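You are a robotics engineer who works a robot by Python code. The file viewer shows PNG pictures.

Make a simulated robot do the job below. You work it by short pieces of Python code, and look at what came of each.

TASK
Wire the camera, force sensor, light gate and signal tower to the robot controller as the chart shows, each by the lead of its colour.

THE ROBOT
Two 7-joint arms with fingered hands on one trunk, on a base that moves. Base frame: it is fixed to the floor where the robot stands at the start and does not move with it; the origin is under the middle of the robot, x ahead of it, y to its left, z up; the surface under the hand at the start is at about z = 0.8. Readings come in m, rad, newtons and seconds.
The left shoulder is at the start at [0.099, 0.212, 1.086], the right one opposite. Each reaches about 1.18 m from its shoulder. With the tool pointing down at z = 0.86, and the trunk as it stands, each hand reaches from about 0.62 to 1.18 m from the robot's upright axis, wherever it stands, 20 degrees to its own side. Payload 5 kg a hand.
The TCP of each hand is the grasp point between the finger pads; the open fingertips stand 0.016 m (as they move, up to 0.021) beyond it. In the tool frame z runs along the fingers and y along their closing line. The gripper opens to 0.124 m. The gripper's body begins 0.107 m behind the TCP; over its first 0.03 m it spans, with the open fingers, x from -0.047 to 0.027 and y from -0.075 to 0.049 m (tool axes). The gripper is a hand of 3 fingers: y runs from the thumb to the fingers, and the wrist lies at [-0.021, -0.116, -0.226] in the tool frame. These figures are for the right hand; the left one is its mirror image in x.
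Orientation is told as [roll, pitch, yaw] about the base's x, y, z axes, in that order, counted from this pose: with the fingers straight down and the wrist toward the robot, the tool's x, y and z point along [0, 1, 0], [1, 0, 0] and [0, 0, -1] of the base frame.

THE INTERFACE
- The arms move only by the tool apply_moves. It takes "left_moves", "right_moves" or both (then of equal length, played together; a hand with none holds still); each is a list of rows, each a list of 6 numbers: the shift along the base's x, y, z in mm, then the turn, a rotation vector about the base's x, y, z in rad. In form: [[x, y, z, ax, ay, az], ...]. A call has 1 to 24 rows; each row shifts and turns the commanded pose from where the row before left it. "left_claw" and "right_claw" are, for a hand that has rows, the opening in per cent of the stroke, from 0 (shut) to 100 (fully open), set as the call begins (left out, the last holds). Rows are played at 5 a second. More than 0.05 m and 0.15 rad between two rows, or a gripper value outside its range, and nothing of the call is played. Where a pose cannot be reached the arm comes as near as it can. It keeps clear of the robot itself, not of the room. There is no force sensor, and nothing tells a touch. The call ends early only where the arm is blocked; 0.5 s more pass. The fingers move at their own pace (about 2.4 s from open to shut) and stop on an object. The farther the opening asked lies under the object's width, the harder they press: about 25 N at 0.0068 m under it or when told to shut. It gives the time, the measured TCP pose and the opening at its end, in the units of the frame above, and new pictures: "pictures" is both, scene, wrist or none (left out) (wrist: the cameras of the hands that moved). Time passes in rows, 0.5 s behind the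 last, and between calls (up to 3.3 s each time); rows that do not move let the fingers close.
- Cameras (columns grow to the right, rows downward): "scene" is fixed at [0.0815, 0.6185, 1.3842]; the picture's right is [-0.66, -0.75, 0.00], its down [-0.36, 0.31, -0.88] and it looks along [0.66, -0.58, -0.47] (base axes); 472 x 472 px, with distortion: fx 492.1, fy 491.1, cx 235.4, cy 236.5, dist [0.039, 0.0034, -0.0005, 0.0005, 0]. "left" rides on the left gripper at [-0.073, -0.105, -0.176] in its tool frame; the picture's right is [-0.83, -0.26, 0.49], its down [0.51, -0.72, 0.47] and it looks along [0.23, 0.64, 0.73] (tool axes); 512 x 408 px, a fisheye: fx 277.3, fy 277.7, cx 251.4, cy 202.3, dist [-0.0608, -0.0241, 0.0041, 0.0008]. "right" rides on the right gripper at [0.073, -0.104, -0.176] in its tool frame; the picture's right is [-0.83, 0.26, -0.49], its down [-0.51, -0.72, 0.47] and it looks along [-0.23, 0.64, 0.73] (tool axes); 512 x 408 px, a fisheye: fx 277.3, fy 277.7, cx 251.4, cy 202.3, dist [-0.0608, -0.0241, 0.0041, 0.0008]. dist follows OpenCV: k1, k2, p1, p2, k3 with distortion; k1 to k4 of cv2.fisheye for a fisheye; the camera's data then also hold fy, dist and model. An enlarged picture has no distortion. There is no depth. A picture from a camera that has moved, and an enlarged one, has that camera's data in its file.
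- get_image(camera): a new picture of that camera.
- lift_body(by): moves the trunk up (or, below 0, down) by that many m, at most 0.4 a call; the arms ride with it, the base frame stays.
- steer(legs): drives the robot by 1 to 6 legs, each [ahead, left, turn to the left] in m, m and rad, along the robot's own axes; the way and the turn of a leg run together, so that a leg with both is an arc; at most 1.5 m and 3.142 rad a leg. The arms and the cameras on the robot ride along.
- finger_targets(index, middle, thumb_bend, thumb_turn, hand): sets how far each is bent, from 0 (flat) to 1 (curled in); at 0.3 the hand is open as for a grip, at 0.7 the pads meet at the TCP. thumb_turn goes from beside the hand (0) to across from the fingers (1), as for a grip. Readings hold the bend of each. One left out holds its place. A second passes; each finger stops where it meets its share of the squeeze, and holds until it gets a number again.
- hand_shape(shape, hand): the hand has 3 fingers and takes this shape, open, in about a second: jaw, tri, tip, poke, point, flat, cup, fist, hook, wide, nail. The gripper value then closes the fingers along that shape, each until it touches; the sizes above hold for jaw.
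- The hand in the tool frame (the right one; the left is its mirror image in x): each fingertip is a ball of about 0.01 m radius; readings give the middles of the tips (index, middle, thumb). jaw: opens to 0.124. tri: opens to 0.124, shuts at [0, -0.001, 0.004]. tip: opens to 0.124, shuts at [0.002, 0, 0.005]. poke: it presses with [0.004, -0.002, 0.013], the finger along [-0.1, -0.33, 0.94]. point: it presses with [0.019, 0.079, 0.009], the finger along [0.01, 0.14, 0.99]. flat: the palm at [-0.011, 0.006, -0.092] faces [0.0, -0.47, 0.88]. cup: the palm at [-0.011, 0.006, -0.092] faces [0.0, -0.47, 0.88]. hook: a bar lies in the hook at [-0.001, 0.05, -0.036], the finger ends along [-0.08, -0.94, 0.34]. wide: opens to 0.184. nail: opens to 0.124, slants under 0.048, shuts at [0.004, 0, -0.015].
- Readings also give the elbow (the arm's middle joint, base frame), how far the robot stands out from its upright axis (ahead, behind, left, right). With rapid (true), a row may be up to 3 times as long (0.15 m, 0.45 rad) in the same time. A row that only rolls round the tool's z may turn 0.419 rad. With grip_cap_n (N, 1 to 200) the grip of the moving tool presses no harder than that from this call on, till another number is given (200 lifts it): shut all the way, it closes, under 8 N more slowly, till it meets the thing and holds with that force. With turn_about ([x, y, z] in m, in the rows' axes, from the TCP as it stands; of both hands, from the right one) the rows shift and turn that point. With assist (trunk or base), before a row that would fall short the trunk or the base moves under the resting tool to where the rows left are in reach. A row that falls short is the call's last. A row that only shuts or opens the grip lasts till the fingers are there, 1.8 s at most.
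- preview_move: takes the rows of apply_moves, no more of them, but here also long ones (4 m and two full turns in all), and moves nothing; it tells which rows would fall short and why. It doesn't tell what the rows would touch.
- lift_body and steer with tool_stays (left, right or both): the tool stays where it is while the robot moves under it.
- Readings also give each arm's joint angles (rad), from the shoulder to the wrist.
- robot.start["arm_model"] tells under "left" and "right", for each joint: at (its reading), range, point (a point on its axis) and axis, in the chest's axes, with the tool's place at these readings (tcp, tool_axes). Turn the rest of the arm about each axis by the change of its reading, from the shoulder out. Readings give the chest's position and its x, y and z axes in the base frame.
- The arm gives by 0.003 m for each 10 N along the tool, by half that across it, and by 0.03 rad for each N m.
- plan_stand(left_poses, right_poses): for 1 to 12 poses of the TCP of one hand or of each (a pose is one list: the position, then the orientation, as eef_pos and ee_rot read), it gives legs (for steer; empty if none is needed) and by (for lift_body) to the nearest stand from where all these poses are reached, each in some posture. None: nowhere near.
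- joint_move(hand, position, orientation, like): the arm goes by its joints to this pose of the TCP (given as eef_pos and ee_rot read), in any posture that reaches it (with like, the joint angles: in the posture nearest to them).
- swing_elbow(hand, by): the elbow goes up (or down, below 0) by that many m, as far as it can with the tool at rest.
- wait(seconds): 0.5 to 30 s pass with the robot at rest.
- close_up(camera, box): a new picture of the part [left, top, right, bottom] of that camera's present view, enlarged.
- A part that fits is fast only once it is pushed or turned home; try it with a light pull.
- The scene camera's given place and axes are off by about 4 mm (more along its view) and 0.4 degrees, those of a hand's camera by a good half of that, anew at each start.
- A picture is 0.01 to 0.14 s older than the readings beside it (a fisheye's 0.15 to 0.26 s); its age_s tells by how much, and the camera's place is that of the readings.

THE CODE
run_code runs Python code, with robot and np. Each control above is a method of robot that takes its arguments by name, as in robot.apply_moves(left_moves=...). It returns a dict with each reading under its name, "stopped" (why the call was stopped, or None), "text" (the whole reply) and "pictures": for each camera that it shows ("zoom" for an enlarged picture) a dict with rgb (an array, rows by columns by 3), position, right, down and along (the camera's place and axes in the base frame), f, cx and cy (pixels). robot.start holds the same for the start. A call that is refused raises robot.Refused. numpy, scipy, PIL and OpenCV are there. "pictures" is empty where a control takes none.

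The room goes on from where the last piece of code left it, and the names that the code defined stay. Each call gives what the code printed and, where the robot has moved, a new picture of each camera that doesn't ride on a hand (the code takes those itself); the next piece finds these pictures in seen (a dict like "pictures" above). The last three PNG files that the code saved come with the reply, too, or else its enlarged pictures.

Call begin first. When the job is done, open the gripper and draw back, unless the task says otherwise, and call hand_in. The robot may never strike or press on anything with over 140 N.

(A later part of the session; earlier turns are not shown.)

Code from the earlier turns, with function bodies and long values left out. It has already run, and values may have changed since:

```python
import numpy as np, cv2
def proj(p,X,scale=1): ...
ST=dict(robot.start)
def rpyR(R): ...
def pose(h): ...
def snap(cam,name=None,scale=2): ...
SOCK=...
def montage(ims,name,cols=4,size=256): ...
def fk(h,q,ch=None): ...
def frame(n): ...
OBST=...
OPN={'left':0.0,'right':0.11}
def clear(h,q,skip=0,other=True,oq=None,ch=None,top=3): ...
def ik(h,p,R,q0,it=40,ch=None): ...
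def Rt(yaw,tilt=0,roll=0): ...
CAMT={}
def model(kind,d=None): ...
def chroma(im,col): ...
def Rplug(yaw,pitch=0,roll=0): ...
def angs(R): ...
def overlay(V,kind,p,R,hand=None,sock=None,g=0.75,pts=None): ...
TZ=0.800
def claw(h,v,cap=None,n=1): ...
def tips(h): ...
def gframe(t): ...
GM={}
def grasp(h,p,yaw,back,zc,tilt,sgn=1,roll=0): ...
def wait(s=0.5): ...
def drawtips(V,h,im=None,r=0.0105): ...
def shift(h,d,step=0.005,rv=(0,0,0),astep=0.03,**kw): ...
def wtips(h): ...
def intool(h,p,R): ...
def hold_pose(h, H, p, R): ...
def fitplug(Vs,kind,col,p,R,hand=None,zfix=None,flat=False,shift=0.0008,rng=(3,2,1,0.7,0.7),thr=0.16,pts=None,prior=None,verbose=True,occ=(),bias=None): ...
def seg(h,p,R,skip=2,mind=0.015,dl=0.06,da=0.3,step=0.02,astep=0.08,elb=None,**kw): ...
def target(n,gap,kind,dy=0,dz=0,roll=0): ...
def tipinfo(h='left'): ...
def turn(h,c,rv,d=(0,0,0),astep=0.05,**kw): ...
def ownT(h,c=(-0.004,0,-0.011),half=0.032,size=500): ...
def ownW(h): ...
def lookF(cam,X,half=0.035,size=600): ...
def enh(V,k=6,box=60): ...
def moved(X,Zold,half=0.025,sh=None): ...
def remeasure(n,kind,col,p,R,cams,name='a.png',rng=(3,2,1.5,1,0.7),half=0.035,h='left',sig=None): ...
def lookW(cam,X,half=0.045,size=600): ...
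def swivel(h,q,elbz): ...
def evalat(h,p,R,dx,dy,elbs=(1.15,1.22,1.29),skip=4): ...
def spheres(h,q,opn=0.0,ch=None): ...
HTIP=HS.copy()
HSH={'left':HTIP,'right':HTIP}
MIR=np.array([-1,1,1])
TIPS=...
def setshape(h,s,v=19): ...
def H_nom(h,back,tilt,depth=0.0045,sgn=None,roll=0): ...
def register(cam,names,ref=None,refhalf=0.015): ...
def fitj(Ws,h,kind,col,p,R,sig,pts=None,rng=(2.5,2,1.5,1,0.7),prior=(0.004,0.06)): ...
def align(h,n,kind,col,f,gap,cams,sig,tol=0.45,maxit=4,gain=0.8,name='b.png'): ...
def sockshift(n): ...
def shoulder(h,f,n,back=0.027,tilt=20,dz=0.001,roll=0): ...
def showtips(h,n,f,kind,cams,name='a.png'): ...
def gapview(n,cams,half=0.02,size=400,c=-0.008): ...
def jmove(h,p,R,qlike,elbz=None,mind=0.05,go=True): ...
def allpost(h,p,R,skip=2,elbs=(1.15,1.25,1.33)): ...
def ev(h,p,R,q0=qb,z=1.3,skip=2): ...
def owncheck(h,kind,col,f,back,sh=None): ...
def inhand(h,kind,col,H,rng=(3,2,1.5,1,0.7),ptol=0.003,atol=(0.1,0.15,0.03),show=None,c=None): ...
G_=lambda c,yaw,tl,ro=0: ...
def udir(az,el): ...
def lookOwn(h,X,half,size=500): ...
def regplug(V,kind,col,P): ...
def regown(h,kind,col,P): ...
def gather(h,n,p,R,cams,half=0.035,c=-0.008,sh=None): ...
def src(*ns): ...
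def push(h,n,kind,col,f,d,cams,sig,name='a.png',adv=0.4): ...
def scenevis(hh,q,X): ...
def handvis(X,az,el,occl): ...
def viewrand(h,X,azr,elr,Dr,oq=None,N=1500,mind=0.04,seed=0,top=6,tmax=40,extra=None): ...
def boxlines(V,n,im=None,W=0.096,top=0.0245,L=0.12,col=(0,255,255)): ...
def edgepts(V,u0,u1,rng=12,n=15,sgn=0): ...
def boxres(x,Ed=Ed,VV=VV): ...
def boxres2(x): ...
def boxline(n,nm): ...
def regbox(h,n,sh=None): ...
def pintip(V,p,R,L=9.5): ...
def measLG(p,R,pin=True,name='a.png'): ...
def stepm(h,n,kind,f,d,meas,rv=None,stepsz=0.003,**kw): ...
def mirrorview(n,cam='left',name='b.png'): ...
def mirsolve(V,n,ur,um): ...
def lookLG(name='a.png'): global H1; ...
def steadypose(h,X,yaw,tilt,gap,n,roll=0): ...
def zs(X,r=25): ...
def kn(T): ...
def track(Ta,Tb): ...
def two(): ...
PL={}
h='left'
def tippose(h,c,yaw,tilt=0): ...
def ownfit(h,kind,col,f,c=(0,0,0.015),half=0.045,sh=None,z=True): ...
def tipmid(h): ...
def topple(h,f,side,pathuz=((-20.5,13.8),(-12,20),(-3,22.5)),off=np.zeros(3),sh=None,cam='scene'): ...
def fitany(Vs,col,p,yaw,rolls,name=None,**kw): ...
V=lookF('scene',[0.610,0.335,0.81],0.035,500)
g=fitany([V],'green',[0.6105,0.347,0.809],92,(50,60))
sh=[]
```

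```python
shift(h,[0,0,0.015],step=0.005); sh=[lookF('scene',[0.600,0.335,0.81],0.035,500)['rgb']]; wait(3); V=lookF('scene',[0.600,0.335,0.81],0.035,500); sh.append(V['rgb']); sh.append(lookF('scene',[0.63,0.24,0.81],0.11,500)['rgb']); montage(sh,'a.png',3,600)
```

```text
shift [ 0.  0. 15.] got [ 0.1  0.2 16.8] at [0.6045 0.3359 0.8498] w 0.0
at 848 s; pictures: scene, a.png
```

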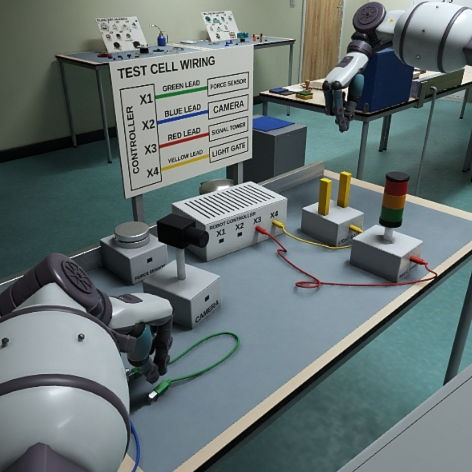

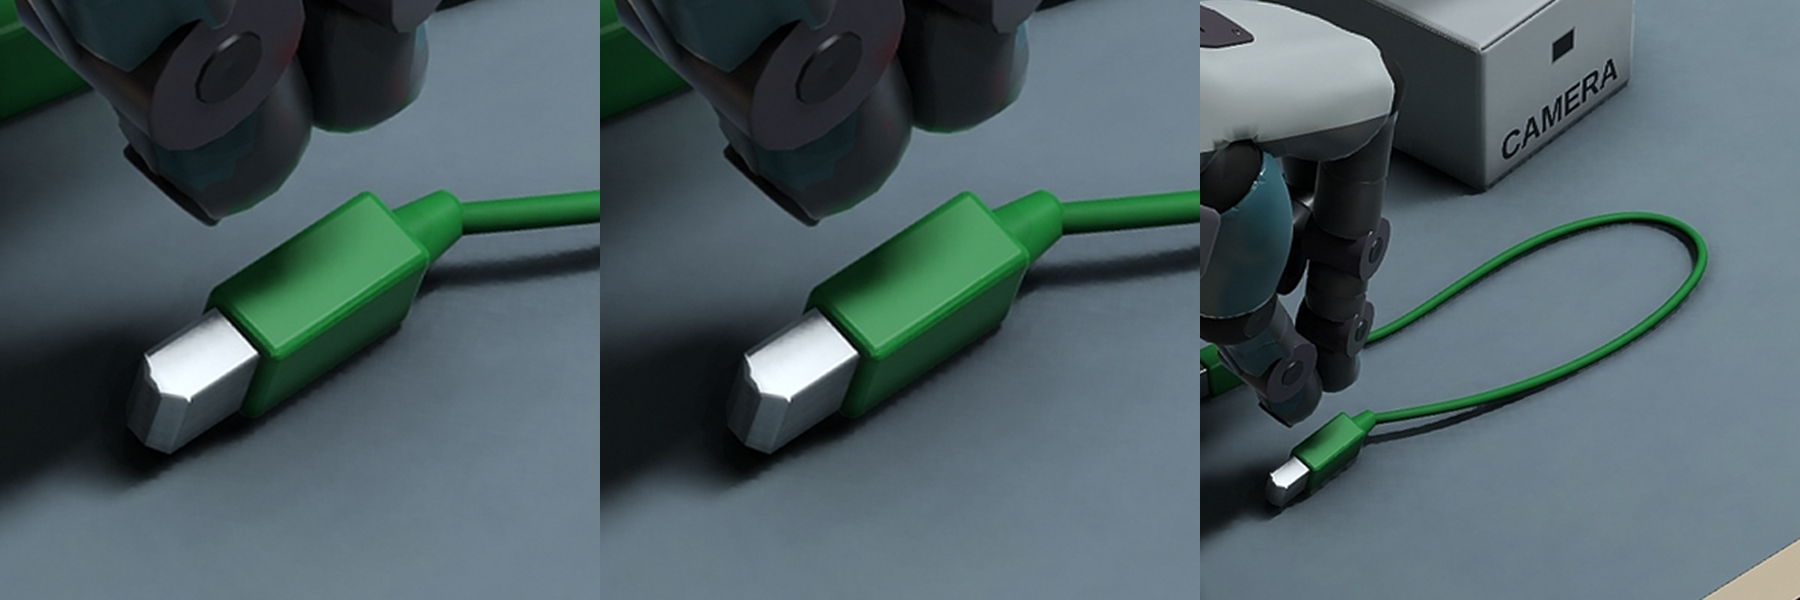

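```python
ims=[]
for ro in (65,72):
    R=Rplug(103,0,ro); g=fitplug([V],'rj','green',[0.598,0.346,0.8088],R,zfix=0.8088,shift=0.0001,rng=(4,3,2,1,0.7),prior=(0.004,0.1)); ims.append(g['ims'][0])
W=ownW(h); W=lookOwn(h,g['p']-g['R'][:,0]*0.012,0.035)
g=fitplug([V,W],'rj','green',g['p'],g['R'],shift=np.repeat([0.0001,0.001],2),rng=(3,2,1,0.7),prior=(0.004,0.1)); montage(ims+g['ims'],'a.png',4,450)
```

```text
fit [0.5975 0.3465 0.8088] [103.5  -0.5  66.8] n [70] med 0.03 offs [[-0.0, 0.0]] bias [-0.01]
fit [0.5972 0.3466 0.8088] [103.4  -0.7  68.5] n [70] med 0.03 offs [[-0.0, 0.0]] bias [0.02]
fit [0.5986 0.3453 0.8067] [103.   -1.1  72.7] n [101, 97] med 0.07 offs [[0.0, 0.0], [-1.1, -0.9]] bias [0.06 0.03]
at 850 s; pictures: a.png
```

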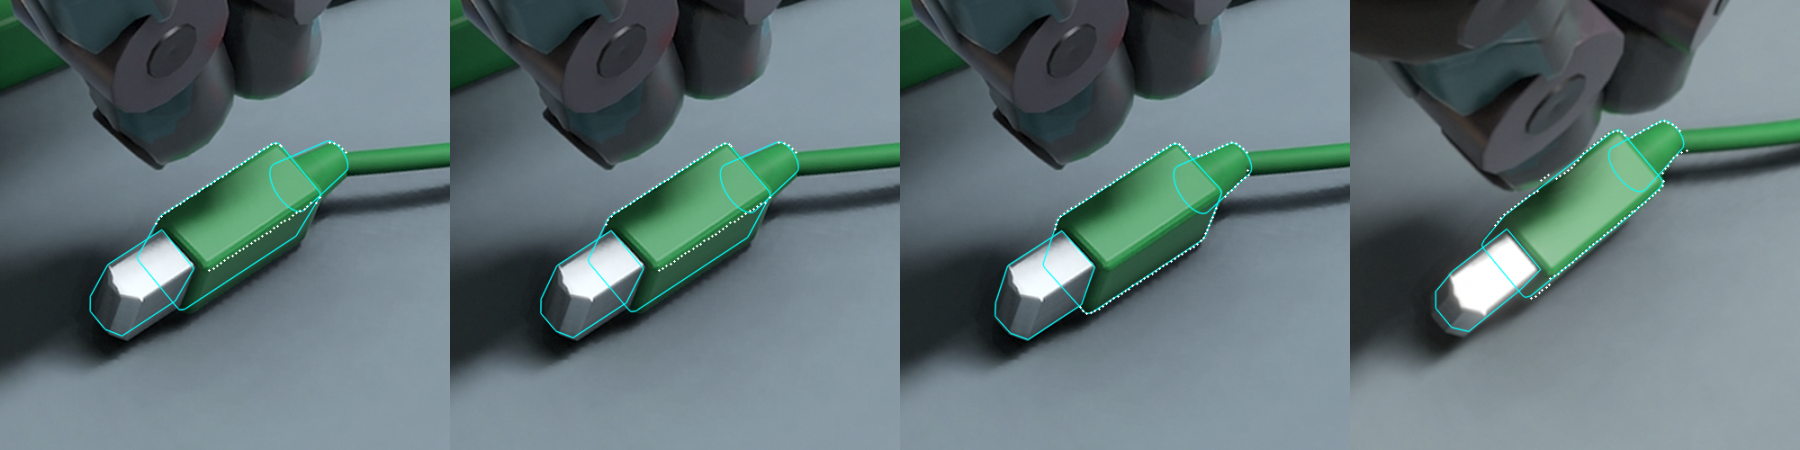

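```python
def rollpress(h,p,yaw,th0,side,th1=90,pre=0.0015,sh=None,n=4,back=0.012,cam='scene',lead=0.0):
    ax=Rplug(yaw)[:,0]; u=np.cross([0,0,1.],ax)*side; t0=np.radians(th0)
    piv=np.array(p)-ax*back+u*(0.00575*np.cos(t0)-0.0073*np.sin(t0)); piv[2]=TZ
    pt=lambda th:piv+0.0182*(u*np.sin(np.radians(th-38))+np.array([0,0,np.cos(np.radians(th-38))]))+[0,0,0.009-pre]+u*lead
    m,G=gframe(tips(h)); w=wtips(h); d=w[0]-w[2]; dy=(np.degrees(np.arctan2(ax[1],ax[0])-np.arctan2(d[1],d[0]))+90)%180-90
    if abs(dy)>4: turn(h,tipmid(h),np.radians([0,0,dy]))
    shift(h,pt(th0)+[0,0,0.008]-tipmid(h),step=0.008); cur=tipmid(h); shift(h,pt(th0)-cur,step=0.003); cur=pt(th0)
    for th in np.linspace(th0,th1,n+1)[1:]:
        shift(h,pt(th)-cur,step=0.002); cur=pt(th)
        if sh is not None: sh.append(lookF('scene',piv+u*0.005+[0,0,0.01],0.035,450)['rgb'] if cam=='scene' else ownT(h,c=(0,0,0.012),half=0.04,size=450)['rgb'])
    print(wtips(h)[[0,2]],cur)
sh=[]; rollpress(h,[0.5977,0.3462,0.8085],103,18,+1,sh=sh); sh.append(lookF('scene',[0.63,0.26,0.81],0.11,450)['rgb']); montage(sh,'a.png',3,550)
```

```text
shift [  1.1  -2.8 -11.9] got [  2.6  -3.2 -13.9] at [0.6072 0.3332 0.836 ] w 0.0
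shift [-1.5  0.4 -6. ] got [-2.3  0.2 -1.8] at [0.6049 0.3334 0.8342] w 0.0
shift [-5.4 -1.3  1.1] got [-6.  -1.7 -0.8] at [0.5989 0.3317 0.8334] w 0.0
shift [-5.5 -1.3 -0.7] got [-5.4 -0.5 -0.5] at [0.5935 0.3312 0.8329] w 0.0
shift [-5.  -1.2 -2.4] got [-4.9 -2.6 -1.2] at [0.5886 0.3286 0.8317] w 0.0
shift [-4.1 -0.9 -3.9] got [-4.5  1.1 -7.6] at [0.5841 0.3297 0.8241] w 0.0
[[0.5837 0.3223 0.8197]
 [0.5797 0.3393 0.8178]] [0.5833 0.3306 0.8187]
at 866 s; pictures: scene, a.png
```

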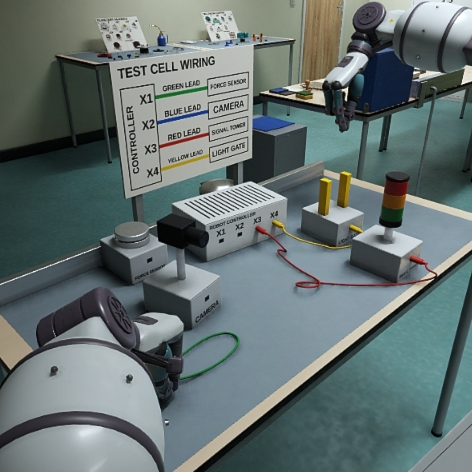

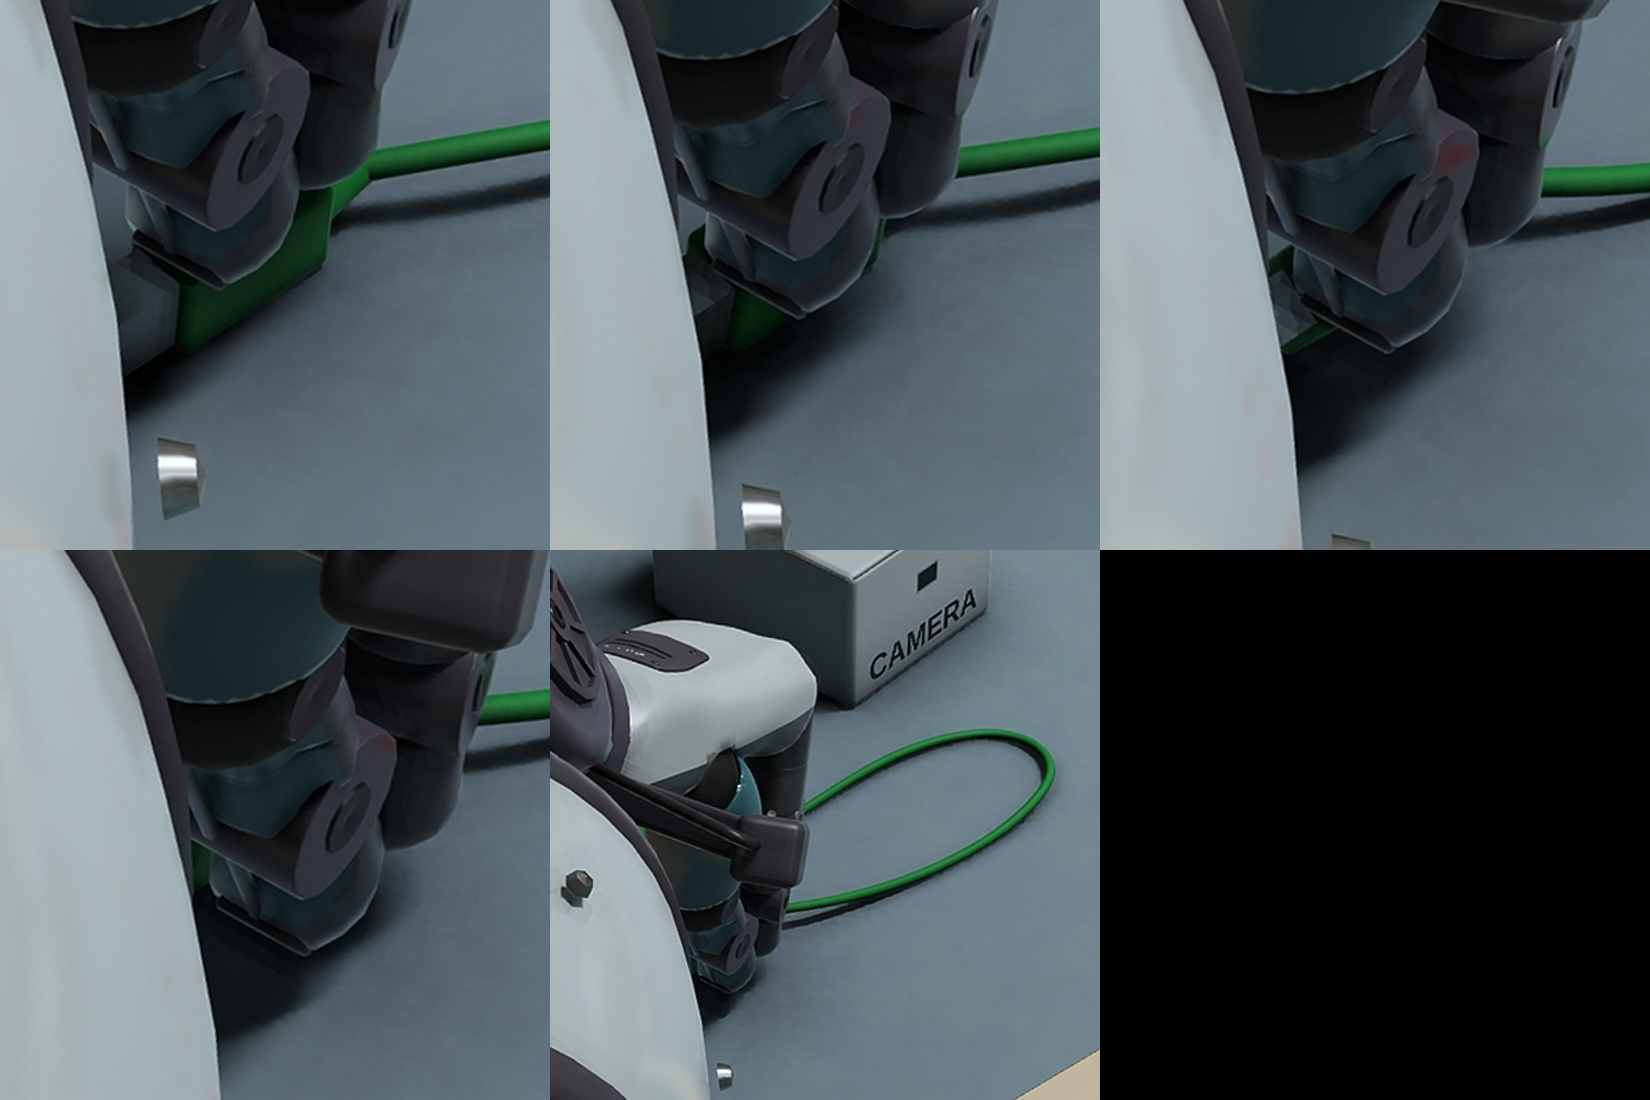

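```python
shift(h,[-0.004,0,0.004],step=0.003); shift(h,[0,0,0.025],step=0.006); shift(h,[0.03,0,0.02],step=0.01)
V=lookF('scene',[0.605,0.335,0.81],0.045,600); W=lookOwn(h,[0.605,0.335,0.81],0.045,600); montage([V['rgb'],W['rgb']],'a.png',2,600); snap(h,'b.png');0
```

```text
shift [-4.  0.  4.] got [-5.3 -1.4  5.2] at [0.5788 0.3283 0.8293] w 0.0
shift [ 0.  0. 25.] got [ 1.5 -0.6 26.3] at [0.5803 0.3277 0.8556] w 0.0
shift [30.  0. 20.] got [29.9 -0.3 18.7] at [0.6102 0.3274 0.8743] w 0.0
at 875 s; pictures: scene, a.png, b.png
```

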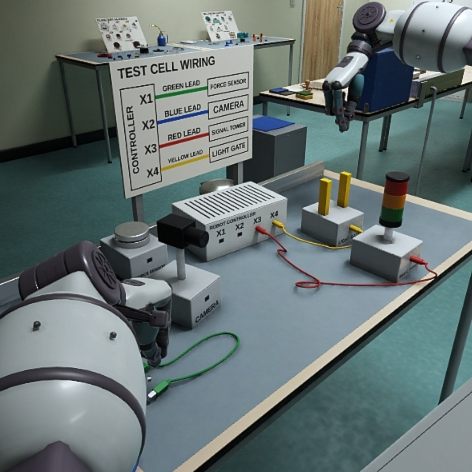

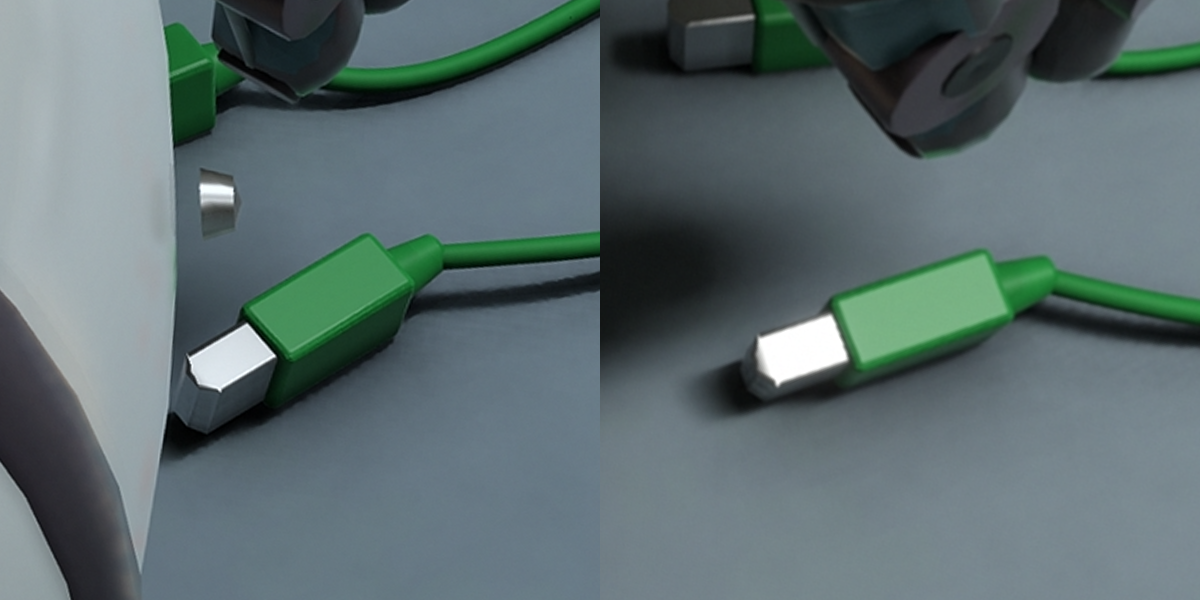

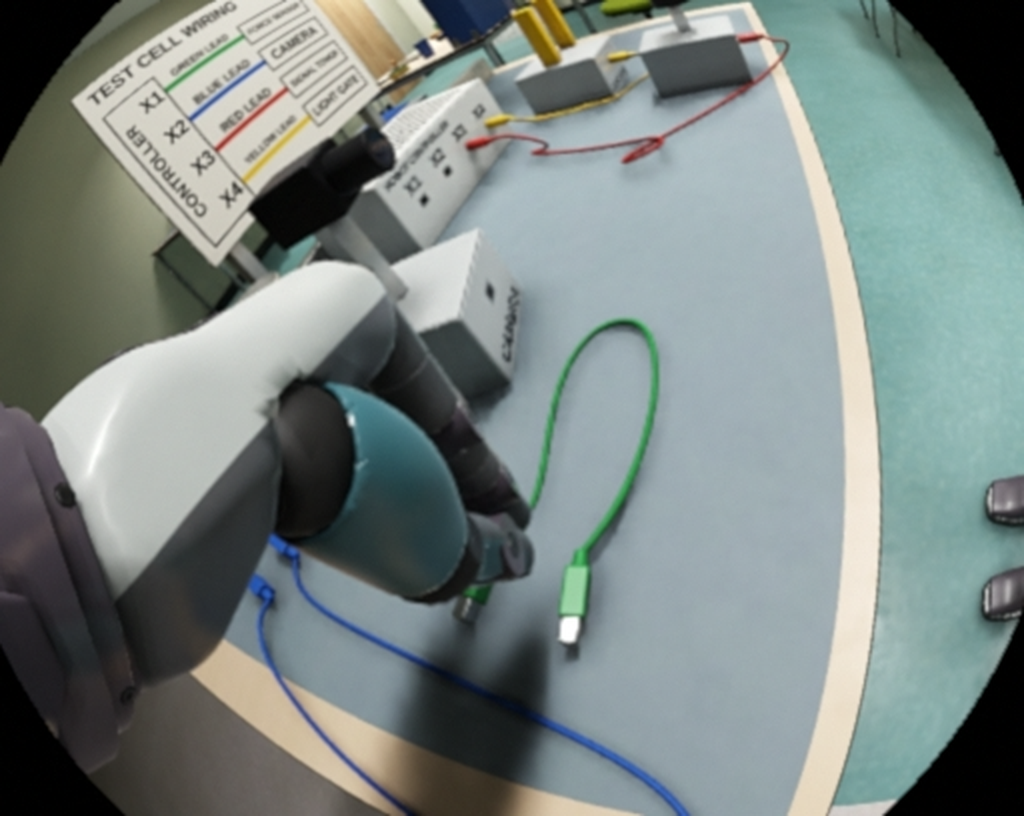

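```python
print(HTIP.round(3)); print(CAMT['right'][0])
def arms(pa,Ra,pb,Rb,qa,qb,A='right',B='left',opnB=0.015):
    qa,ea=ik(A,pa,Ra,qa,it=100); qb,eb=ik(B,pb,Rb,qb,it=100); o=dict(OPN); OPN[A]=0; OPN[B]=opnB
    c=clear(A,qa,0,True,qb,top=2); c2=clear(B,qb,0,False,top=1); OPN.update(o); return qa,qb,max(ea,eb),c,c2
HSH['right']=HTIP; GM['right']=gframe(TIPS['tip']*MIR)
for psi in (0,25,45):
  for tA in (-10,-25):
    for tB in (10,):
        HA=H_nom('right',-0.006,tA,0.0025,sgn=1,roll=-90); HB=H_nom('left',0.019,tB,0,sgn=1); P=np.array([0.57,0.04,0.98]); Rp=Rplug(psi,0,0)
        pa,Ra=hold_pose('right',HA,P,Rp); pb,Rb=hold_pose('left',HB,P,Rp)
        for ql in ([1.6,0.6,-1.3,1.5,-1.2,1.2,1.0],[1.6,0.6,-1.3,1.5,1.2,-1.2,-1.0]):
            qa,qb,e,c,c2=arms(pa,Ra,pb,Rb,ql,ST['left_joint angles']); print(psi,tA,tB,'%.3f'%e,qa.round(2),qb.round(2),c,c2, Ra[:,2].round(2),Ra[:,1].round(2))
```

```text
[[ 0.     0.017  0.005  0.01 ]
 [ 0.    -0.017  0.003  0.01 ]
 [ 0.     0.031 -0.022  0.016]
 [ 0.    -0.028 -0.025  0.016]
 [ 0.003  0.042 -0.05   0.016]
 [-0.013  0.036 -0.042  0.014]
 [ 0.    -0.038 -0.06   0.02 ]
 [ 0.    -0.04  -0.09   0.026]
 [-0.005  0.03  -0.09   0.028]
 [-0.01   0.012 -0.125  0.038]
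 [-0.01  -0.04  -0.125  0.038]
 [-0.015 -0.065 -0.16   0.044]
 [-0.02  -0.09  -0.195  0.046]
 [ 0.078 -0.112 -0.186  0.03 ]
 [ 0.045 -0.105 -0.19   0.02 ]]
[ 0.0727 -0.1046 -0.1753]
0 -10 10 0.000 [ 1.28  0.83 -1.14  1.95 -1.34  1.05 -0.87] [ 1.07  0.73 -0.75  2.2   1.27 -1.3  -0.46] [(0.001, 'lefthand2', 'hand3'), (0.022, 'tower', 'fore5')] [(0.153, 'camhead', 'hand3')] [-0.17  0.98 -0.05] [-0.05 -0.06 -1.  ]
0 -10 10 0.000 [ 2.34  0.58 -2.55  1.95  0.09  0.46 -1.94] [ 1.07  0.73 -0.75  2.2   1.27 -1.3  -0.46] [(0.001, 'lefthand2', 'hand3'), (0.044, 'tower', 'fore7')] [(0.153, 'camhead', 'hand3')] [-0.17  0.98 -0.05] [-0.05 -0.06 -1.  ]
0 -25 10 0.000 [ 1.29  0.72 -1.09  1.79 -1.24  1.31 -1.12] [ 1.07  0.73 -0.75  2.2   1.27 -1.3  -0.46] [(0.006, 'tower', 'fore5'), (0.008, 'lefthand2', 'hand3')] [(0.153, 'camhead', 'hand3')] [-0.42  0.91 -0.05] [-0.03 -0.07 -1.  ]
0 -25 10 0.000 [ 1.98  0.73 -2.02  1.79 -0.65  0.86 -1.48] [ 1.07  0.73 -0.75  2.2   1.27 -1.3  -0.46] [(0.008, 'lefthand2', 'hand3'), (0.057, 'tower', 'fore7')] [(0.153, 'camhead', 'hand3')] [-0.42  0.91 -0.05] [-0.03 -0.07 -1.  ]
25 -10 10 0.000 [ 1.31  0.64 -1.08  1.69 -1.21  1.48 -1.25] [ 1.04  0.7  -0.78  2.31  0.88 -1.37  0.05] [(-0.003, 'tower', 'fore4'), (0.001, 'lefthand2', 'hand3')] [(0.17, 'camhead', 'hand1')] [-0.57  0.82 -0.05] [-0.02 -0.08 -1.  ]
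25 -10 10 0.000 [ 1.24  0.61 -0.98  1.69  1.88 -1.54  1.91] [ 1.04  0.7  -0.78  2.31  0.88 -1.37  0.05] [(-0.012, 'tower', 'fore4'), (0.001, 'lefthand2', 'hand3')] [(0.17, 'camhead', 'hand1')] [-0.57  0.82 -0.05] [-0.02 -0.08 -1.  ]
25 -25 10 0.000 [ 1.35  0.52 -1.08  1.53 -1.2   1.71 -1.44] [ 1.04  0.7  -0.78  2.31  0.88 -1.37  0.05] [(-0.004, 'tower', 'fore3'), (0.008, 'lefthand2', 'hand3')] [(0.17, 'camhead', 'hand1')] [-0.77  0.64 -0.05] [ 0.   -0.08 -1.  ]
25 -25 10 0.000 [ 1.36  0.53 -1.09  1.53  1.94 -1.7   1.69] [ 1.04  0.7  -0.78  2.31  0.88 -1.37  0.05] [(-0.003, 'tower', 'fore4'), (0.008, 'lefthand2', 'hand3')] [(0.17, 'camhead', 'hand1')] [-0.77  0.64 -0.05] [ 0.   -0.08 -1.  ]
45 -10 10 0.000 [ 1.37  0.48 -1.08  1.48 -1.21  1.78 -1.51] [ 1.03  0.61 -0.81  2.36  0.59 -1.56  0.39] [(-0.004, 'tower', 'fore3'), (0.001, 'lefthand2', 'hand3')] [(0.156, 'table', 'fore0')] [-0.82  0.57 -0.05] [ 0.01 -0.08 -1.  ]
45 -10 10 0.000 [ 1.39  0.49 -1.11  1.48  1.94 -1.77  1.63] [ 1.03  0.61 -0.81  2.36  0.59 -1.56  0.39] [(-0.001, 'tower', 'fore3'), (0.001, 'lefthand2', 'hand3')] [(0.156, 'table', 'fore0')] [-0.82  0.57 -0.05] [ 0.01 -0.08 -1.  ]
45 -25 10 0.000 [ 1.42  0.36 -1.1   1.34 -1.26  1.98 -1.7 ] [ 1.03  0.61 -0.81  2.36  0.59 -1.56  0.39] [(0.003, 'tower', 'fore3'), (0.008, 'lefthand2', 'hand3')] [(0.156, 'table', 'fore0')] [-0.94  0.34 -0.05] [ 0.03 -0.07 -1.  ]
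45 -25 10 0.000 [ 1.55  0.41 -1.33  1.34  2.04 -1.85  1.38] [ 1.03  0.61 -0.81  2.36  0.59 -1.56  0.39] [(0.008, 'lefthand2', 'hand3'), (0.029, 'tower', 'fore3')] [(0.156, 'table', 'fore0')] [-0.94  0.34 -0.05] [ 0.03 -0.07 -1.  ]
at 875 s; pictures: none, as the robot has not moved
```

```python
def sockopt(h,n,sgn,tilts,qlikes,elb=1.2,back=0.019):
    for tB in tilts:
        HB=H_nom(h,back,tB,0,sgn=sgn)
        for ql in qlikes:
            o=OPN[h]; OPN[h]=0.003; res=[]
            for gap in (0.003,-0.013):
                p,R=hold_pose(h,HB,*target(n,gap,'rj')); q,e=ik(h,p,R,ql,it=100); q=swivel(h,q,elb); res.append(clear(h,q,2,False,top=2))
            OPN[h]=0.017; res.append(clear(h,q,2,False,top=1)); OPN[h]=o
            print(h,n,sgn,tB,'%.3f'%e,q.round(2),res)
sockopt('left','FS',1,(0,5,10,15),[[1.3,0.5,-1.0,1.2,1.7,-1.2,-0.6]])
sockopt('left','CAM',1,(25,30,35,40),[[1.3,0.5,-1.0,1.2,1.7,-1.2,-0.6]])
OBST['grn1']=('box',np.array(SOCK['X1'])-frame('X1')[:,0]*0.022,frame('X1'),np.array([0.022,0.0075,0.006]))
sockopt('right','X2',1,(5,15,25),[[2.0,0.4,-2.1,1.3,-1.7,1.4,-0.3]],elb=1.28)
sockopt('right','X2',-1,(15,25,35),[[1.6,0.4,-1.2,0.8,-1.2,1.4,1.8]])
sockopt('left','X2',1,(15,25),[[1.6,0.3,-1.4,1.2,1.7,-1.0,-0.6]],elb=1.3)
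del OBST['grn1']
sockopt('right','X1',1,(5,15,25),[[2.0,0.4,-2.1,1.3,-1.7,1.4,-0.3]],elb=1.28)
sockopt('right','X1',-1,(15,25,35),[[1.6,0.4,-1.2,0.8,-1.2,1.4,1.8]])
sockopt('left','X1',1,(5,10,15,25),[[1.6,0.3,-1.4,1.2,1.7,-1.0,-0.6]],elb=1.3)
```

```text
left FS 1 0 0.000 [ 1.74  0.49 -1.71  0.84  2.32 -1.03 -1.39] [[(0.012, 'fs', 'hand2'), (0.025, 'fsdisc', 'hand5')], [(-0.004, 'fs', 'hand2'), (0.009, 'fsdisc', 'hand5')], [(-0.004, 'fs', 'hand2')]]
left FS 1 5 0.000 [ 1.73  0.54 -1.69  0.95  2.25 -0.92 -1.38] [[(0.015, 'fs', 'hand2'), (0.021, 'camhead', 'hand9')], [(-0.001, 'fs', 'hand2'), (0.013, 'fsdisc', 'hand5')], [(-0.002, 'fs', 'hand2')]]
left FS 1 10 0.000 [ 1.73  0.59 -1.69  1.05  2.2  -0.82 -1.38] [[(0.009, 'camhead', 'hand11'), (0.017, 'fs', 'hand2')], [(0.001, 'fs', 'hand2'), (0.018, 'fsdisc', 'hand5')], [(0.001, 'fs', 'hand2')]]
left FS 1 15 0.000 [ 1.72  0.63 -1.69  1.14  2.15 -0.73 -1.38] [[(-0.003, 'camhead', 'hand11'), (0.019, 'fs', 'hand2')], [(0.004, 'fs', 'hand2'), (0.011, 'camhead', 'hand11')], [(0.003, 'fs', 'hand2')]]
left CAM 1 25 0.000 [ 1.63  0.99 -1.71  1.95  0.88 -0.48 -0.13] [[(0.023, 'cambox', 'hand2'), (0.032, 'camhead', 'hand9')], [(0.007, 'cambox', 'hand2'), (0.016, 'camhead', 'hand9')], [(0.007, 'cambox', 'hand2')]]
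left CAM 1 30 0.000 [ 1.63  0.99 -1.75  1.98  0.65 -0.47  0.03] [[(0.025, 'cambox', 'hand2'), (0.041, 'camhead', 'hand8')], [(0.009, 'cambox', 'hand2'), (0.026, 'camhead', 'hand8')], [(0.009, 'cambox', 'hand2')]]
left CAM 1 35 0.000 [ 1.63  1.   -1.78  2.01  0.41 -0.48  0.19] [[(0.027, 'cambox', 'hand2'), (0.049, 'camhead', 'hand8')], [(0.011, 'cambox', 'hand2'), (0.034, 'camhead', 'hand8')], [(0.011, 'cambox', 'hand2')]]
left CAM 1 40 0.000 [ 1.64  1.   -1.83  2.04  0.17 -0.5   0.35] [[(0.03, 'cambox', 'hand2'), (0.05, 'table', 'hand3')], [(0.014, 'cambox', 'hand2'), (0.043, 'camhead', 'hand8')], [(0.013, 'cambox', 'hand2')]]
right X2 1 5 0.000 [ 1.96  0.03 -2.24  0.98 -1.59  1.59 -0.46] [[(0.01, 'red3', 'hand2'), (0.011, 'grn1', 'hand3')], [(0.001, 'ctrl', 'hand3'), (0.01, 'red3', 'hand2')], [(0.001, 'ctrl', 'hand3')]]
right X2 1 15 0.000 [ 1.95  0.09 -2.19  1.13 -1.77  1.57 -0.25] [[(0.009, 'red3', 'hand2'), (0.011, 'grn1', 'hand3')], [(0.006, 'ctrl', 'hand3'), (0.009, 'red3', 'hand2')], [(0.006, 'ctrl', 'hand3')]]
right X2 1 25 0.000 [ 1.96  0.12 -2.2   1.25 -1.9   1.55 -0.04] [[(0.008, 'red3', 'hand2'), (0.01, 'grn1', 'hand3')], [(0.008, 'red3', 'hand2'), (0.01, 'grn1', 'hand3')], [(0.004, 'red3', 'hand2')]]
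right X2 -1 15 0.000 [ 1.73  0.59 -1.71  1.3  -1.2   0.62  2.04] [[(0.01, 'grn1', 'hand2'), (0.011, 'red3', 'hand3')], [(-0.002, 'ctrl', 'hand5'), (0.011, 'grn1', 'hand2')], [(-0.002, 'ctrl', 'hand5')]]
right X2 -1 25 0.000 [ 1.71  0.64 -1.73  1.42 -1.43  0.45  2.15] [[(0.01, 'grn1', 'hand2'), (0.01, 'red3', 'hand3')], [(0.007, 'ctrl', 'hand5'), (0.01, 'grn1', 'hand2')], [(0.005, 'red3', 'hand3')]]
right X2 -1 35 0.000 [ 1.72  0.68 -1.79  1.52 -1.81  0.29  2.42] [[(-0.009, 'tower', 'fore5'), (0.008, 'grn1', 'hand2')], [(-0.006, 'tower', 'fore5'), (0.008, 'grn1', 'hand2')], [(-0.006, 'tower', 'fore5')]]
left X2 1 15 0.000 [ 2.    0.26 -2.25  1.17  2.77 -0.44 -1.57] [[(0.011, 'grn1', 'hand3'), (0.011, 'red3', 'hand2')], [(-0.002, 'ctrl', 'hand5'), (0.011, 'grn1', 'hand3')], [(-0.002, 'ctrl', 'hand5')]]
left X2 1 25 0.000 [ 2.    0.31 -2.24  1.31  2.68 -0.23 -1.61] [[(0.009, 'grn1', 'hand3'), (0.01, 'red3', 'hand2')], [(0.007, 'ctrl', 'hand5'), (0.009, 'grn1', 'hand3')], [(0.005, 'grn1', 'hand3')]]
right X1 1 5 0.000 [ 1.97 -0.11 -2.36  0.85 -1.43  1.56 -0.49] [[(0.017, 'camhead', 'fore7'), (0.017, 'ctrl', 'hand6')], [(0.001, 'ctrl', 'hand6'), (0.02, 'camhead', 'fore7')], [(0.001, 'ctrl', 'hand3')]]
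right X1 1 15 0.000 [ 1.96 -0.03 -2.25  1.02 -1.67  1.56 -0.26] [[(0.002, 'camhead', 'fore7'), (0.022, 'ctrl', 'hand3')], [(0.005, 'camhead', 'fore7'), (0.006, 'ctrl', 'hand3')], [(0.005, 'camhead', 'fore7')]]
right X1 1 25 0.000 [ 1.96 -0.01 -2.24  1.14 -1.82  1.54 -0.05] [[(-0.017, 'camhead', 'fore7'), (0.027, 'ctrl', 'hand3')], [(-0.015, 'camhead', 'fore7'), (0.011, 'ctrl', 'hand3')], [(-0.015, 'camhead', 'fore7')]]
right X1 -1 15 0.000 [ 1.73  0.51 -1.72  1.27 -1.25  0.6   2.13] [[(0.014, 'ctrl', 'hand5'), (0.032, 'tower', 'fore4')], [(-0.002, 'ctrl', 'hand5'), (0.035, 'tower', 'fore4')], [(-0.002, 'ctrl', 'hand5')]]
right X1 -1 25 0.000 [ 1.74  0.55 -1.76  1.4  -1.51  0.43  2.28] [[(0.018, 'tower', 'fore5'), (0.023, 'ctrl', 'hand5')], [(0.007, 'ctrl', 'hand5'), (0.023, 'tower', 'fore4')], [(0.007, 'ctrl', 'hand5')]]
right X1 -1 35 0.000 [ 1.74  0.59 -1.81  1.49 -1.98  0.3   2.63] [[(-0.004, 'tower', 'fore5'), (0.029, 'ctrl', 'hand2')], [(0.001, 'tower', 'fore5'), (0.013, 'ctrl', 'hand2')], [(0.001, 'tower', 'fore5')]]
left X1 1 5 0.000 [ 1.98  0.27 -2.25  1.02  2.84 -0.71 -1.57] [[(0.006, 'ctrl', 'hand5'), (0.008, 'camhead', 'hand13')], [(-0.01, 'ctrl', 'hand5'), (0.012, 'camhead', 'hand13')], [(-0.01, 'ctrl', 'hand5')]]
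left X1 1 10 0.000 [ 2.01  0.29 -2.29  1.11  2.88 -0.59 -1.64] [[(-0.001, 'camhead', 'hand13'), (0.01, 'ctrl', 'hand5')], [(-0.006, 'ctrl', 'hand5'), (0.004, 'camhead', 'hand13')], [(-0.006, 'ctrl', 'hand5')]]
left X1 1 15 0.000 [ 2.    0.34 -2.25  1.19  2.79 -0.48 -1.64] [[(-0.007, 'camhead', 'hand13'), (0.014, 'ctrl', 'hand5')], [(-0.002, 'camhead', 'hand13'), (-0.002, 'ctrl', 'hand5')], [(-0.002, 'camhead', 'hand13')]]
left X1 1 25 0.000 [ 2.    0.4  -2.24  1.33  2.74 -0.27 -1.72] [[(-0.007, 'camhead', 'hand13'), (0.023, 'ctrl', 'hand5')], [(-0.01, 'camhead', 'hand13'), (0.007, 'ctrl', 'hand5')], [(-0.01, 'camhead', 'hand13')]]
at 875 s; pictures: none, as the robot has not moved
```

```python
TA=-22
pg,Rg=grasp('right',PL['G2']['p'],91.7,-0.006,0.8105,TA,1); print(pg,np.degrees(rpyR(Rg)).round(1)); OPN['right']=0.013
allpost('right',pg,Rg,skip=2,elbs=(1.12,1.22))
qg,e=ik('right',pg,Rg,[1.6,0.2,-1.5,1.3,-1.5,1.0,-2.0],it=100); qg=swivel('right',qg,1.18); print(qg.round(2),fk('right',qg)[2][[3,5]])
for P,yw in (([0.80,0.55,1.12],-40),([0.70,0.65,1.1],-40),([0.78,0.62,1.05],-60),([0.85,0.5,1.1],-60)):
    q,e=ik('left',np.array(P),Rt(yw),ST['left_joint angles'],it=100); print(P,yw,'%.3f'%e,q.round(2),clear('left',q,0,True,qg),fk('left',q)[2][3].round(2))
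```

```text
[0.6594 0.355  0.8152] [-21.8  -4.   -0.4]
    [ 1.54 -0.37 -1.73  1.04  0.5  -1.67  1.4 ] elb 1.12 [(0.02, 'table', 'hand3'), (0.136, 'cambox', 'hand5'), (0.141, 'camhead', 'fore4')]
    [ 1.61 -0.38 -1.82  1.04  0.61 -1.63  1.45] elb 1.14 [(0.02, 'table', 'hand3'), (0.135, 'cambox', 'hand5'), (0.141, 'camhead', 'fore4')]
    [ 1.55 -0.37 -1.73  1.04 -2.64  1.67 -1.74] elb 1.12 [(0.02, 'table', 'hand3'), (0.136, 'cambox', 'hand5'), (0.141, 'camhead', 'fore4')]
    [ 1.61 -0.38 -1.82  1.04 -2.53  1.63 -1.69] elb 1.14 [(0.02, 'table', 'hand3'), (0.135, 'cambox', 'hand5'), (0.141, 'camhead', 'fore4')]
[ 1.61 -0.38 -1.82  1.04 -2.53  1.63 -1.69] [[ 0.4591 -0.0011  1.1433]
 [ 0.5293  0.4197  1.0239]]
[0.8, 0.55, 1.12] -40 0.000 [ 1.42  0.98 -0.52  1.22  1.47 -1.49 -0.65] [(0.159, 'scenecam', 'upper4'), (0.173, 'rightfore7', 'fore3'), (0.307, 'table', 'hand0')] [0.32 0.6  1.18]
[0.7, 0.65, 1.1] -40 0.000 [ 1.18  1.2  -0.38  1.3   1.64 -1.45 -0.77] [(0.104, 'scenecam', 'upper4'), (0.224, 'rightfore7', 'hand0'), (0.319, 'table', 'hand0')] [0.21 0.65 1.19]
[0.78, 0.62, 1.05] -60 0.000 [ 1.45  0.94 -0.55  0.9   1.57 -1.63 -1.21] [(0.168, 'rightfore7', 'fore1'), (0.169, 'scenecam', 'upper4'), (0.258, 'table', 'hand0')] [0.33 0.59 1.18]
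[0.85, 0.5, 1.1] -60 0.000 [ 1.58  0.79 -0.61  0.93  1.5  -1.61 -1.04] [(0.118, 'rightfore7', 'fore0'), (0.207, 'scenecam', 'upper4'), (0.284, 'camhead', 'hand2')] [0.39 0.54 1.2 ]
at 875 s; pictures: none, as the robot has not moved
```

```python
p,R=pose('left'); seg('left',p+[0,0.03,0.1],R,skip=0,mind=0.03); seg('left',[0.76,0.60,1.08],Rt(-50),skip=0,mind=0.04,elb=1.15)
claw('left',24,cap=200); OPN['left']=0.018
claw('right',19,cap=200); OPN['right']=0.012
p,R=pose('right'); seg('right',[0.70,-0.25,1.15],Rt(60),skip=0,mind=0.04)
jmove('right',[0.60,0.20,1.12],Rg,qg,elbz=1.2,go=False)
```

```text
left [0.61   0.357  0.9762] [ -2.5  -6.8 -53.6] w 0.0 q [0.723, 1.248, -0.379, 1.946, 1.693, -1.007, -0.55] elb [0.1446, 0.6624, 1.1519] t 878.8
  clear [(0.113, 'scenecam', 'upper4'), (0.15, 'camhead', 'hand4')]
left [0.7585 0.6018 1.0793] [ -0.3  -0.2 -49.8] w 0.0 q [1.34, 1.033, -0.485, 1.15, 1.587, -1.538, -0.925] elb [0.286, 0.6144, 1.1732] t 886.0
  clear [(0.146, 'scenecam', 'upper4'), (0.28, 'table', 'hand0')]
right [ 0.6982 -0.2506  1.1486] [ 0.  -0.1 59.9] w 0.0239 q [1.763, 1.068, -1.161, 1.806, -1.393, 1.218, 2.801] elb [0.3116, -0.6147, 1.2626] t 892.6
  clear [(0.132, 'tower', 'hand1'), (0.184, 'lgp', 'hand0')]
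err 0.0001 [ 2.05 -0.   -1.6   1.79 -2.14  1.99 -1.59] worst (0.099, 'camhead', 'hand0') range [ 0.5999 -0.2508  1.1159] [0.7632 0.2    1.1503]
at 893 s; pictures: scene
```

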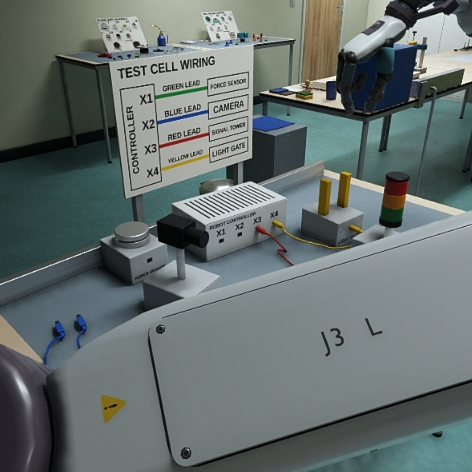

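```python
h='right'
jmove(h,[0.60,0.20,1.10],Rg,qg,elbz=1.2)
seg(h,pg+[-0.01,-0.01,0.13],Rg,skip=0,mind=0.04); seg(h,pg+[0,0,0.025],Rg,skip=0,mind=0.015,step=0.015); wait(0.5)
sh=[]; d=ownfit(h,'rj','green',PL['G2'],c=(-0.008,0,0.02),sh=sh); W=lookW('left',PL['G2']['p'],0.05,500); sh.append(drawtips(W,h,overlay(W,'rj',PL['G2']['p'],PL['G2']['R']),r=0.01)); montage(sh,'a.png',2,600); print(wtips(h)[[0,2]],PL['G2']['p']+PL['G2']['R'][:,0]*0.006); snap(h,'b.png');0
```

```text
err 0.0000 [ 2.02 -0.   -1.61  1.79 -2.18  1.99 -1.59] worst (0.081, 'camhead', 'hand0') range [ 0.6    -0.2508  1.0964] [0.763  0.2    1.1503]
right [0.5996 0.2005 1.0991] [-21.9  -4.   -0.3] w 0.0239 q [2.054, -0.009, -1.635, 1.791, -2.142, 1.958, -1.566] elb [0.5329, -0.1726, 1.3435] t 899.1
right [0.6507 0.345  0.9471] [-22.1  -3.8  -0.5] w 0.0239 q [1.792, -0.321, -1.714, 1.25, -2.405, 1.794, -1.695] elb [0.49, -0.0278, 1.2167] t 903.2
  clear [(0.13, 'leftfore3', 'fore7'), (0.13, 'table', 'hand1')]
right [0.6597 0.354  0.8382] [-21.8  -4.1  -0.5] w 0.0239 q [1.618, -0.365, -1.768, 1.08, -2.553, 1.679, -1.707] elb [0.4646, -0.0078, 1.1464] t 905.6
  clear [(0.025, 'table', 'hand1'), (0.136, 'cambox', 'hand5')]
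own: plug minus known (mm) [0.9 1.6 0.2] [91.9 -0.2 89.8]
[[0.6815 0.3533 0.8341]
 [0.6366 0.3526 0.8339]] [0.6589 0.3544 0.8073]
at 906 s; pictures: scene, a.png, b.png
```

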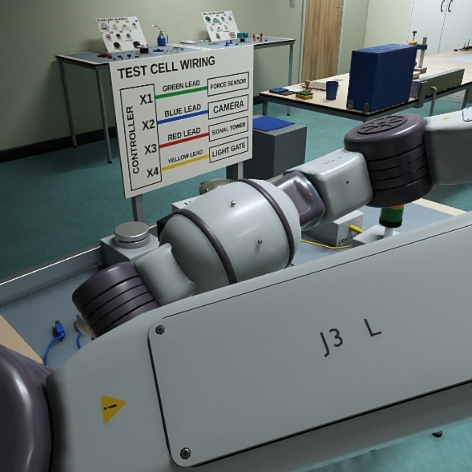

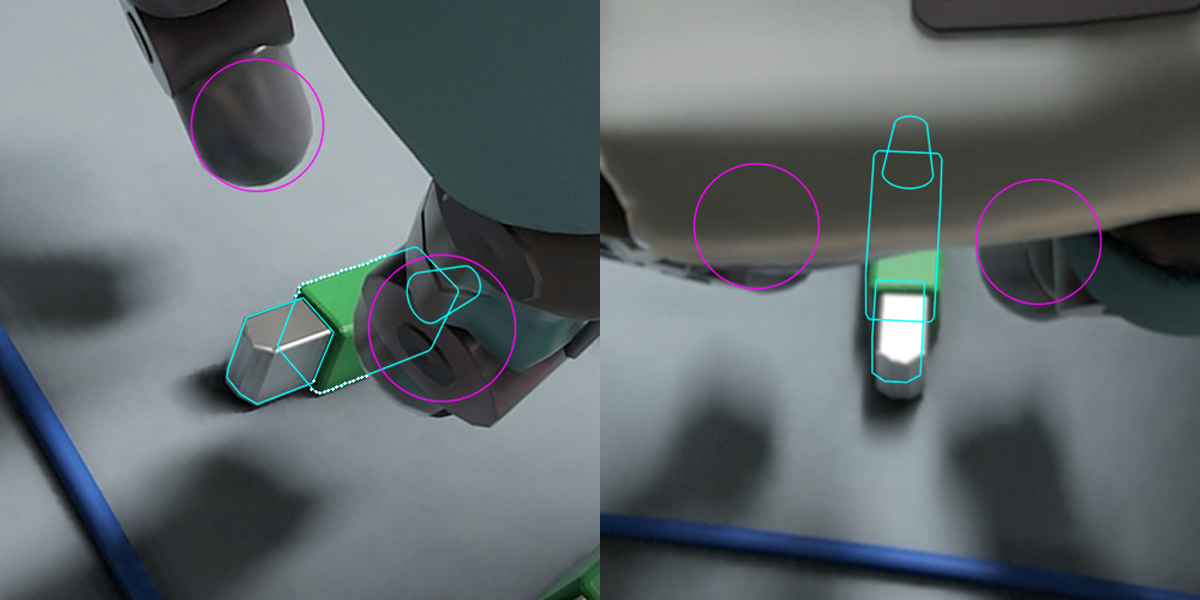

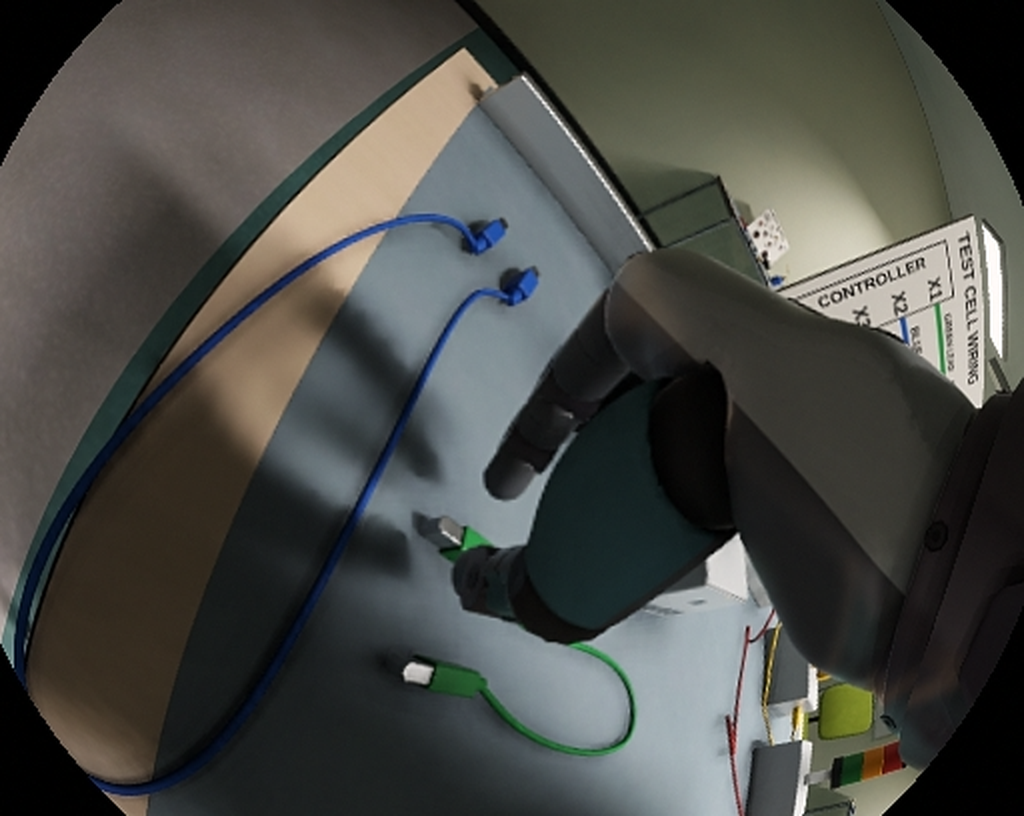

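```python
shift(h,[0.0005,0.004,-0.012],step=0.006); d=ownfit(h,'rj','green',PL['G2'],c=(-0.008,0,0.015)); 
tg=PL['G2']['p']+d*[1,1,0]+PL['G2']['R'][:,0]*0.007; tg[2]=0.8105; shift(h,tg-tipmid(h),step=0.004); print(wtips(h)[[0,2]],tg)
claw(h,0,cap=6); wait(0.5); tipinfo(h); claw(h,0,cap=12); wait(0.5); tipinfo(h); OPN[h]=0
sh=[ownT(h,c=(-0.008,0,0.008),half=0.035)['rgb']]; H0=intool(h,PL['G2']['p']+d,PL['G2']['R'])
shift(h,[0,0,0.02],step=0.006); tipinfo(h)
HA=inhand(h,'rj','green',H0,show=sh,c=(0.008,0,0.008),atol=(0.1,0.15,0.15)); montage(sh,'a.png',2,600)
```

```text
shift [  0.5   4.  -12. ] got [  1.1   3.9 -10.7] at [0.6606 0.3577 0.8275] w 0.0239
own: plug minus known (mm) [2.1 0.9 0.8] [91.8 -0.1 89.6]
shift [  0.8  -0.6 -12.8] got [ 0.7  0.6 -8.9] at [0.6613 0.3583 0.8186] w 0.0221
[[0.6832 0.3578 0.8144]
 [0.6394 0.3561 0.8137]] [0.6609 0.3563 0.8105]
t 911.2 w 0.0002 [0.0037 0.0064 0.0055] [-0.0024 -0.0172  0.0039] d 24.4
t 912.5 w 0.0002 [0.0044 0.0054 0.0053] [-0.0014 -0.0156  0.0037] d 21.8
shift [ 0.  0. 20.] got [-0.4 -2.3 16.3] at [0.6608 0.356  0.8345] w 0.0002
t 914.0 w 0.0002 [0.0041 0.0062 0.0044] [-0.0011 -0.0174  0.0034] d 24.2
inhand [-4.7 -0.7 12.7] tilt -21.7 yaw -2.2 pinch in plug [ 9.2  5.5 -4.9] ax [-0.37  0.06 -0.93]
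at 914 s; pictures: scene, a.png
```

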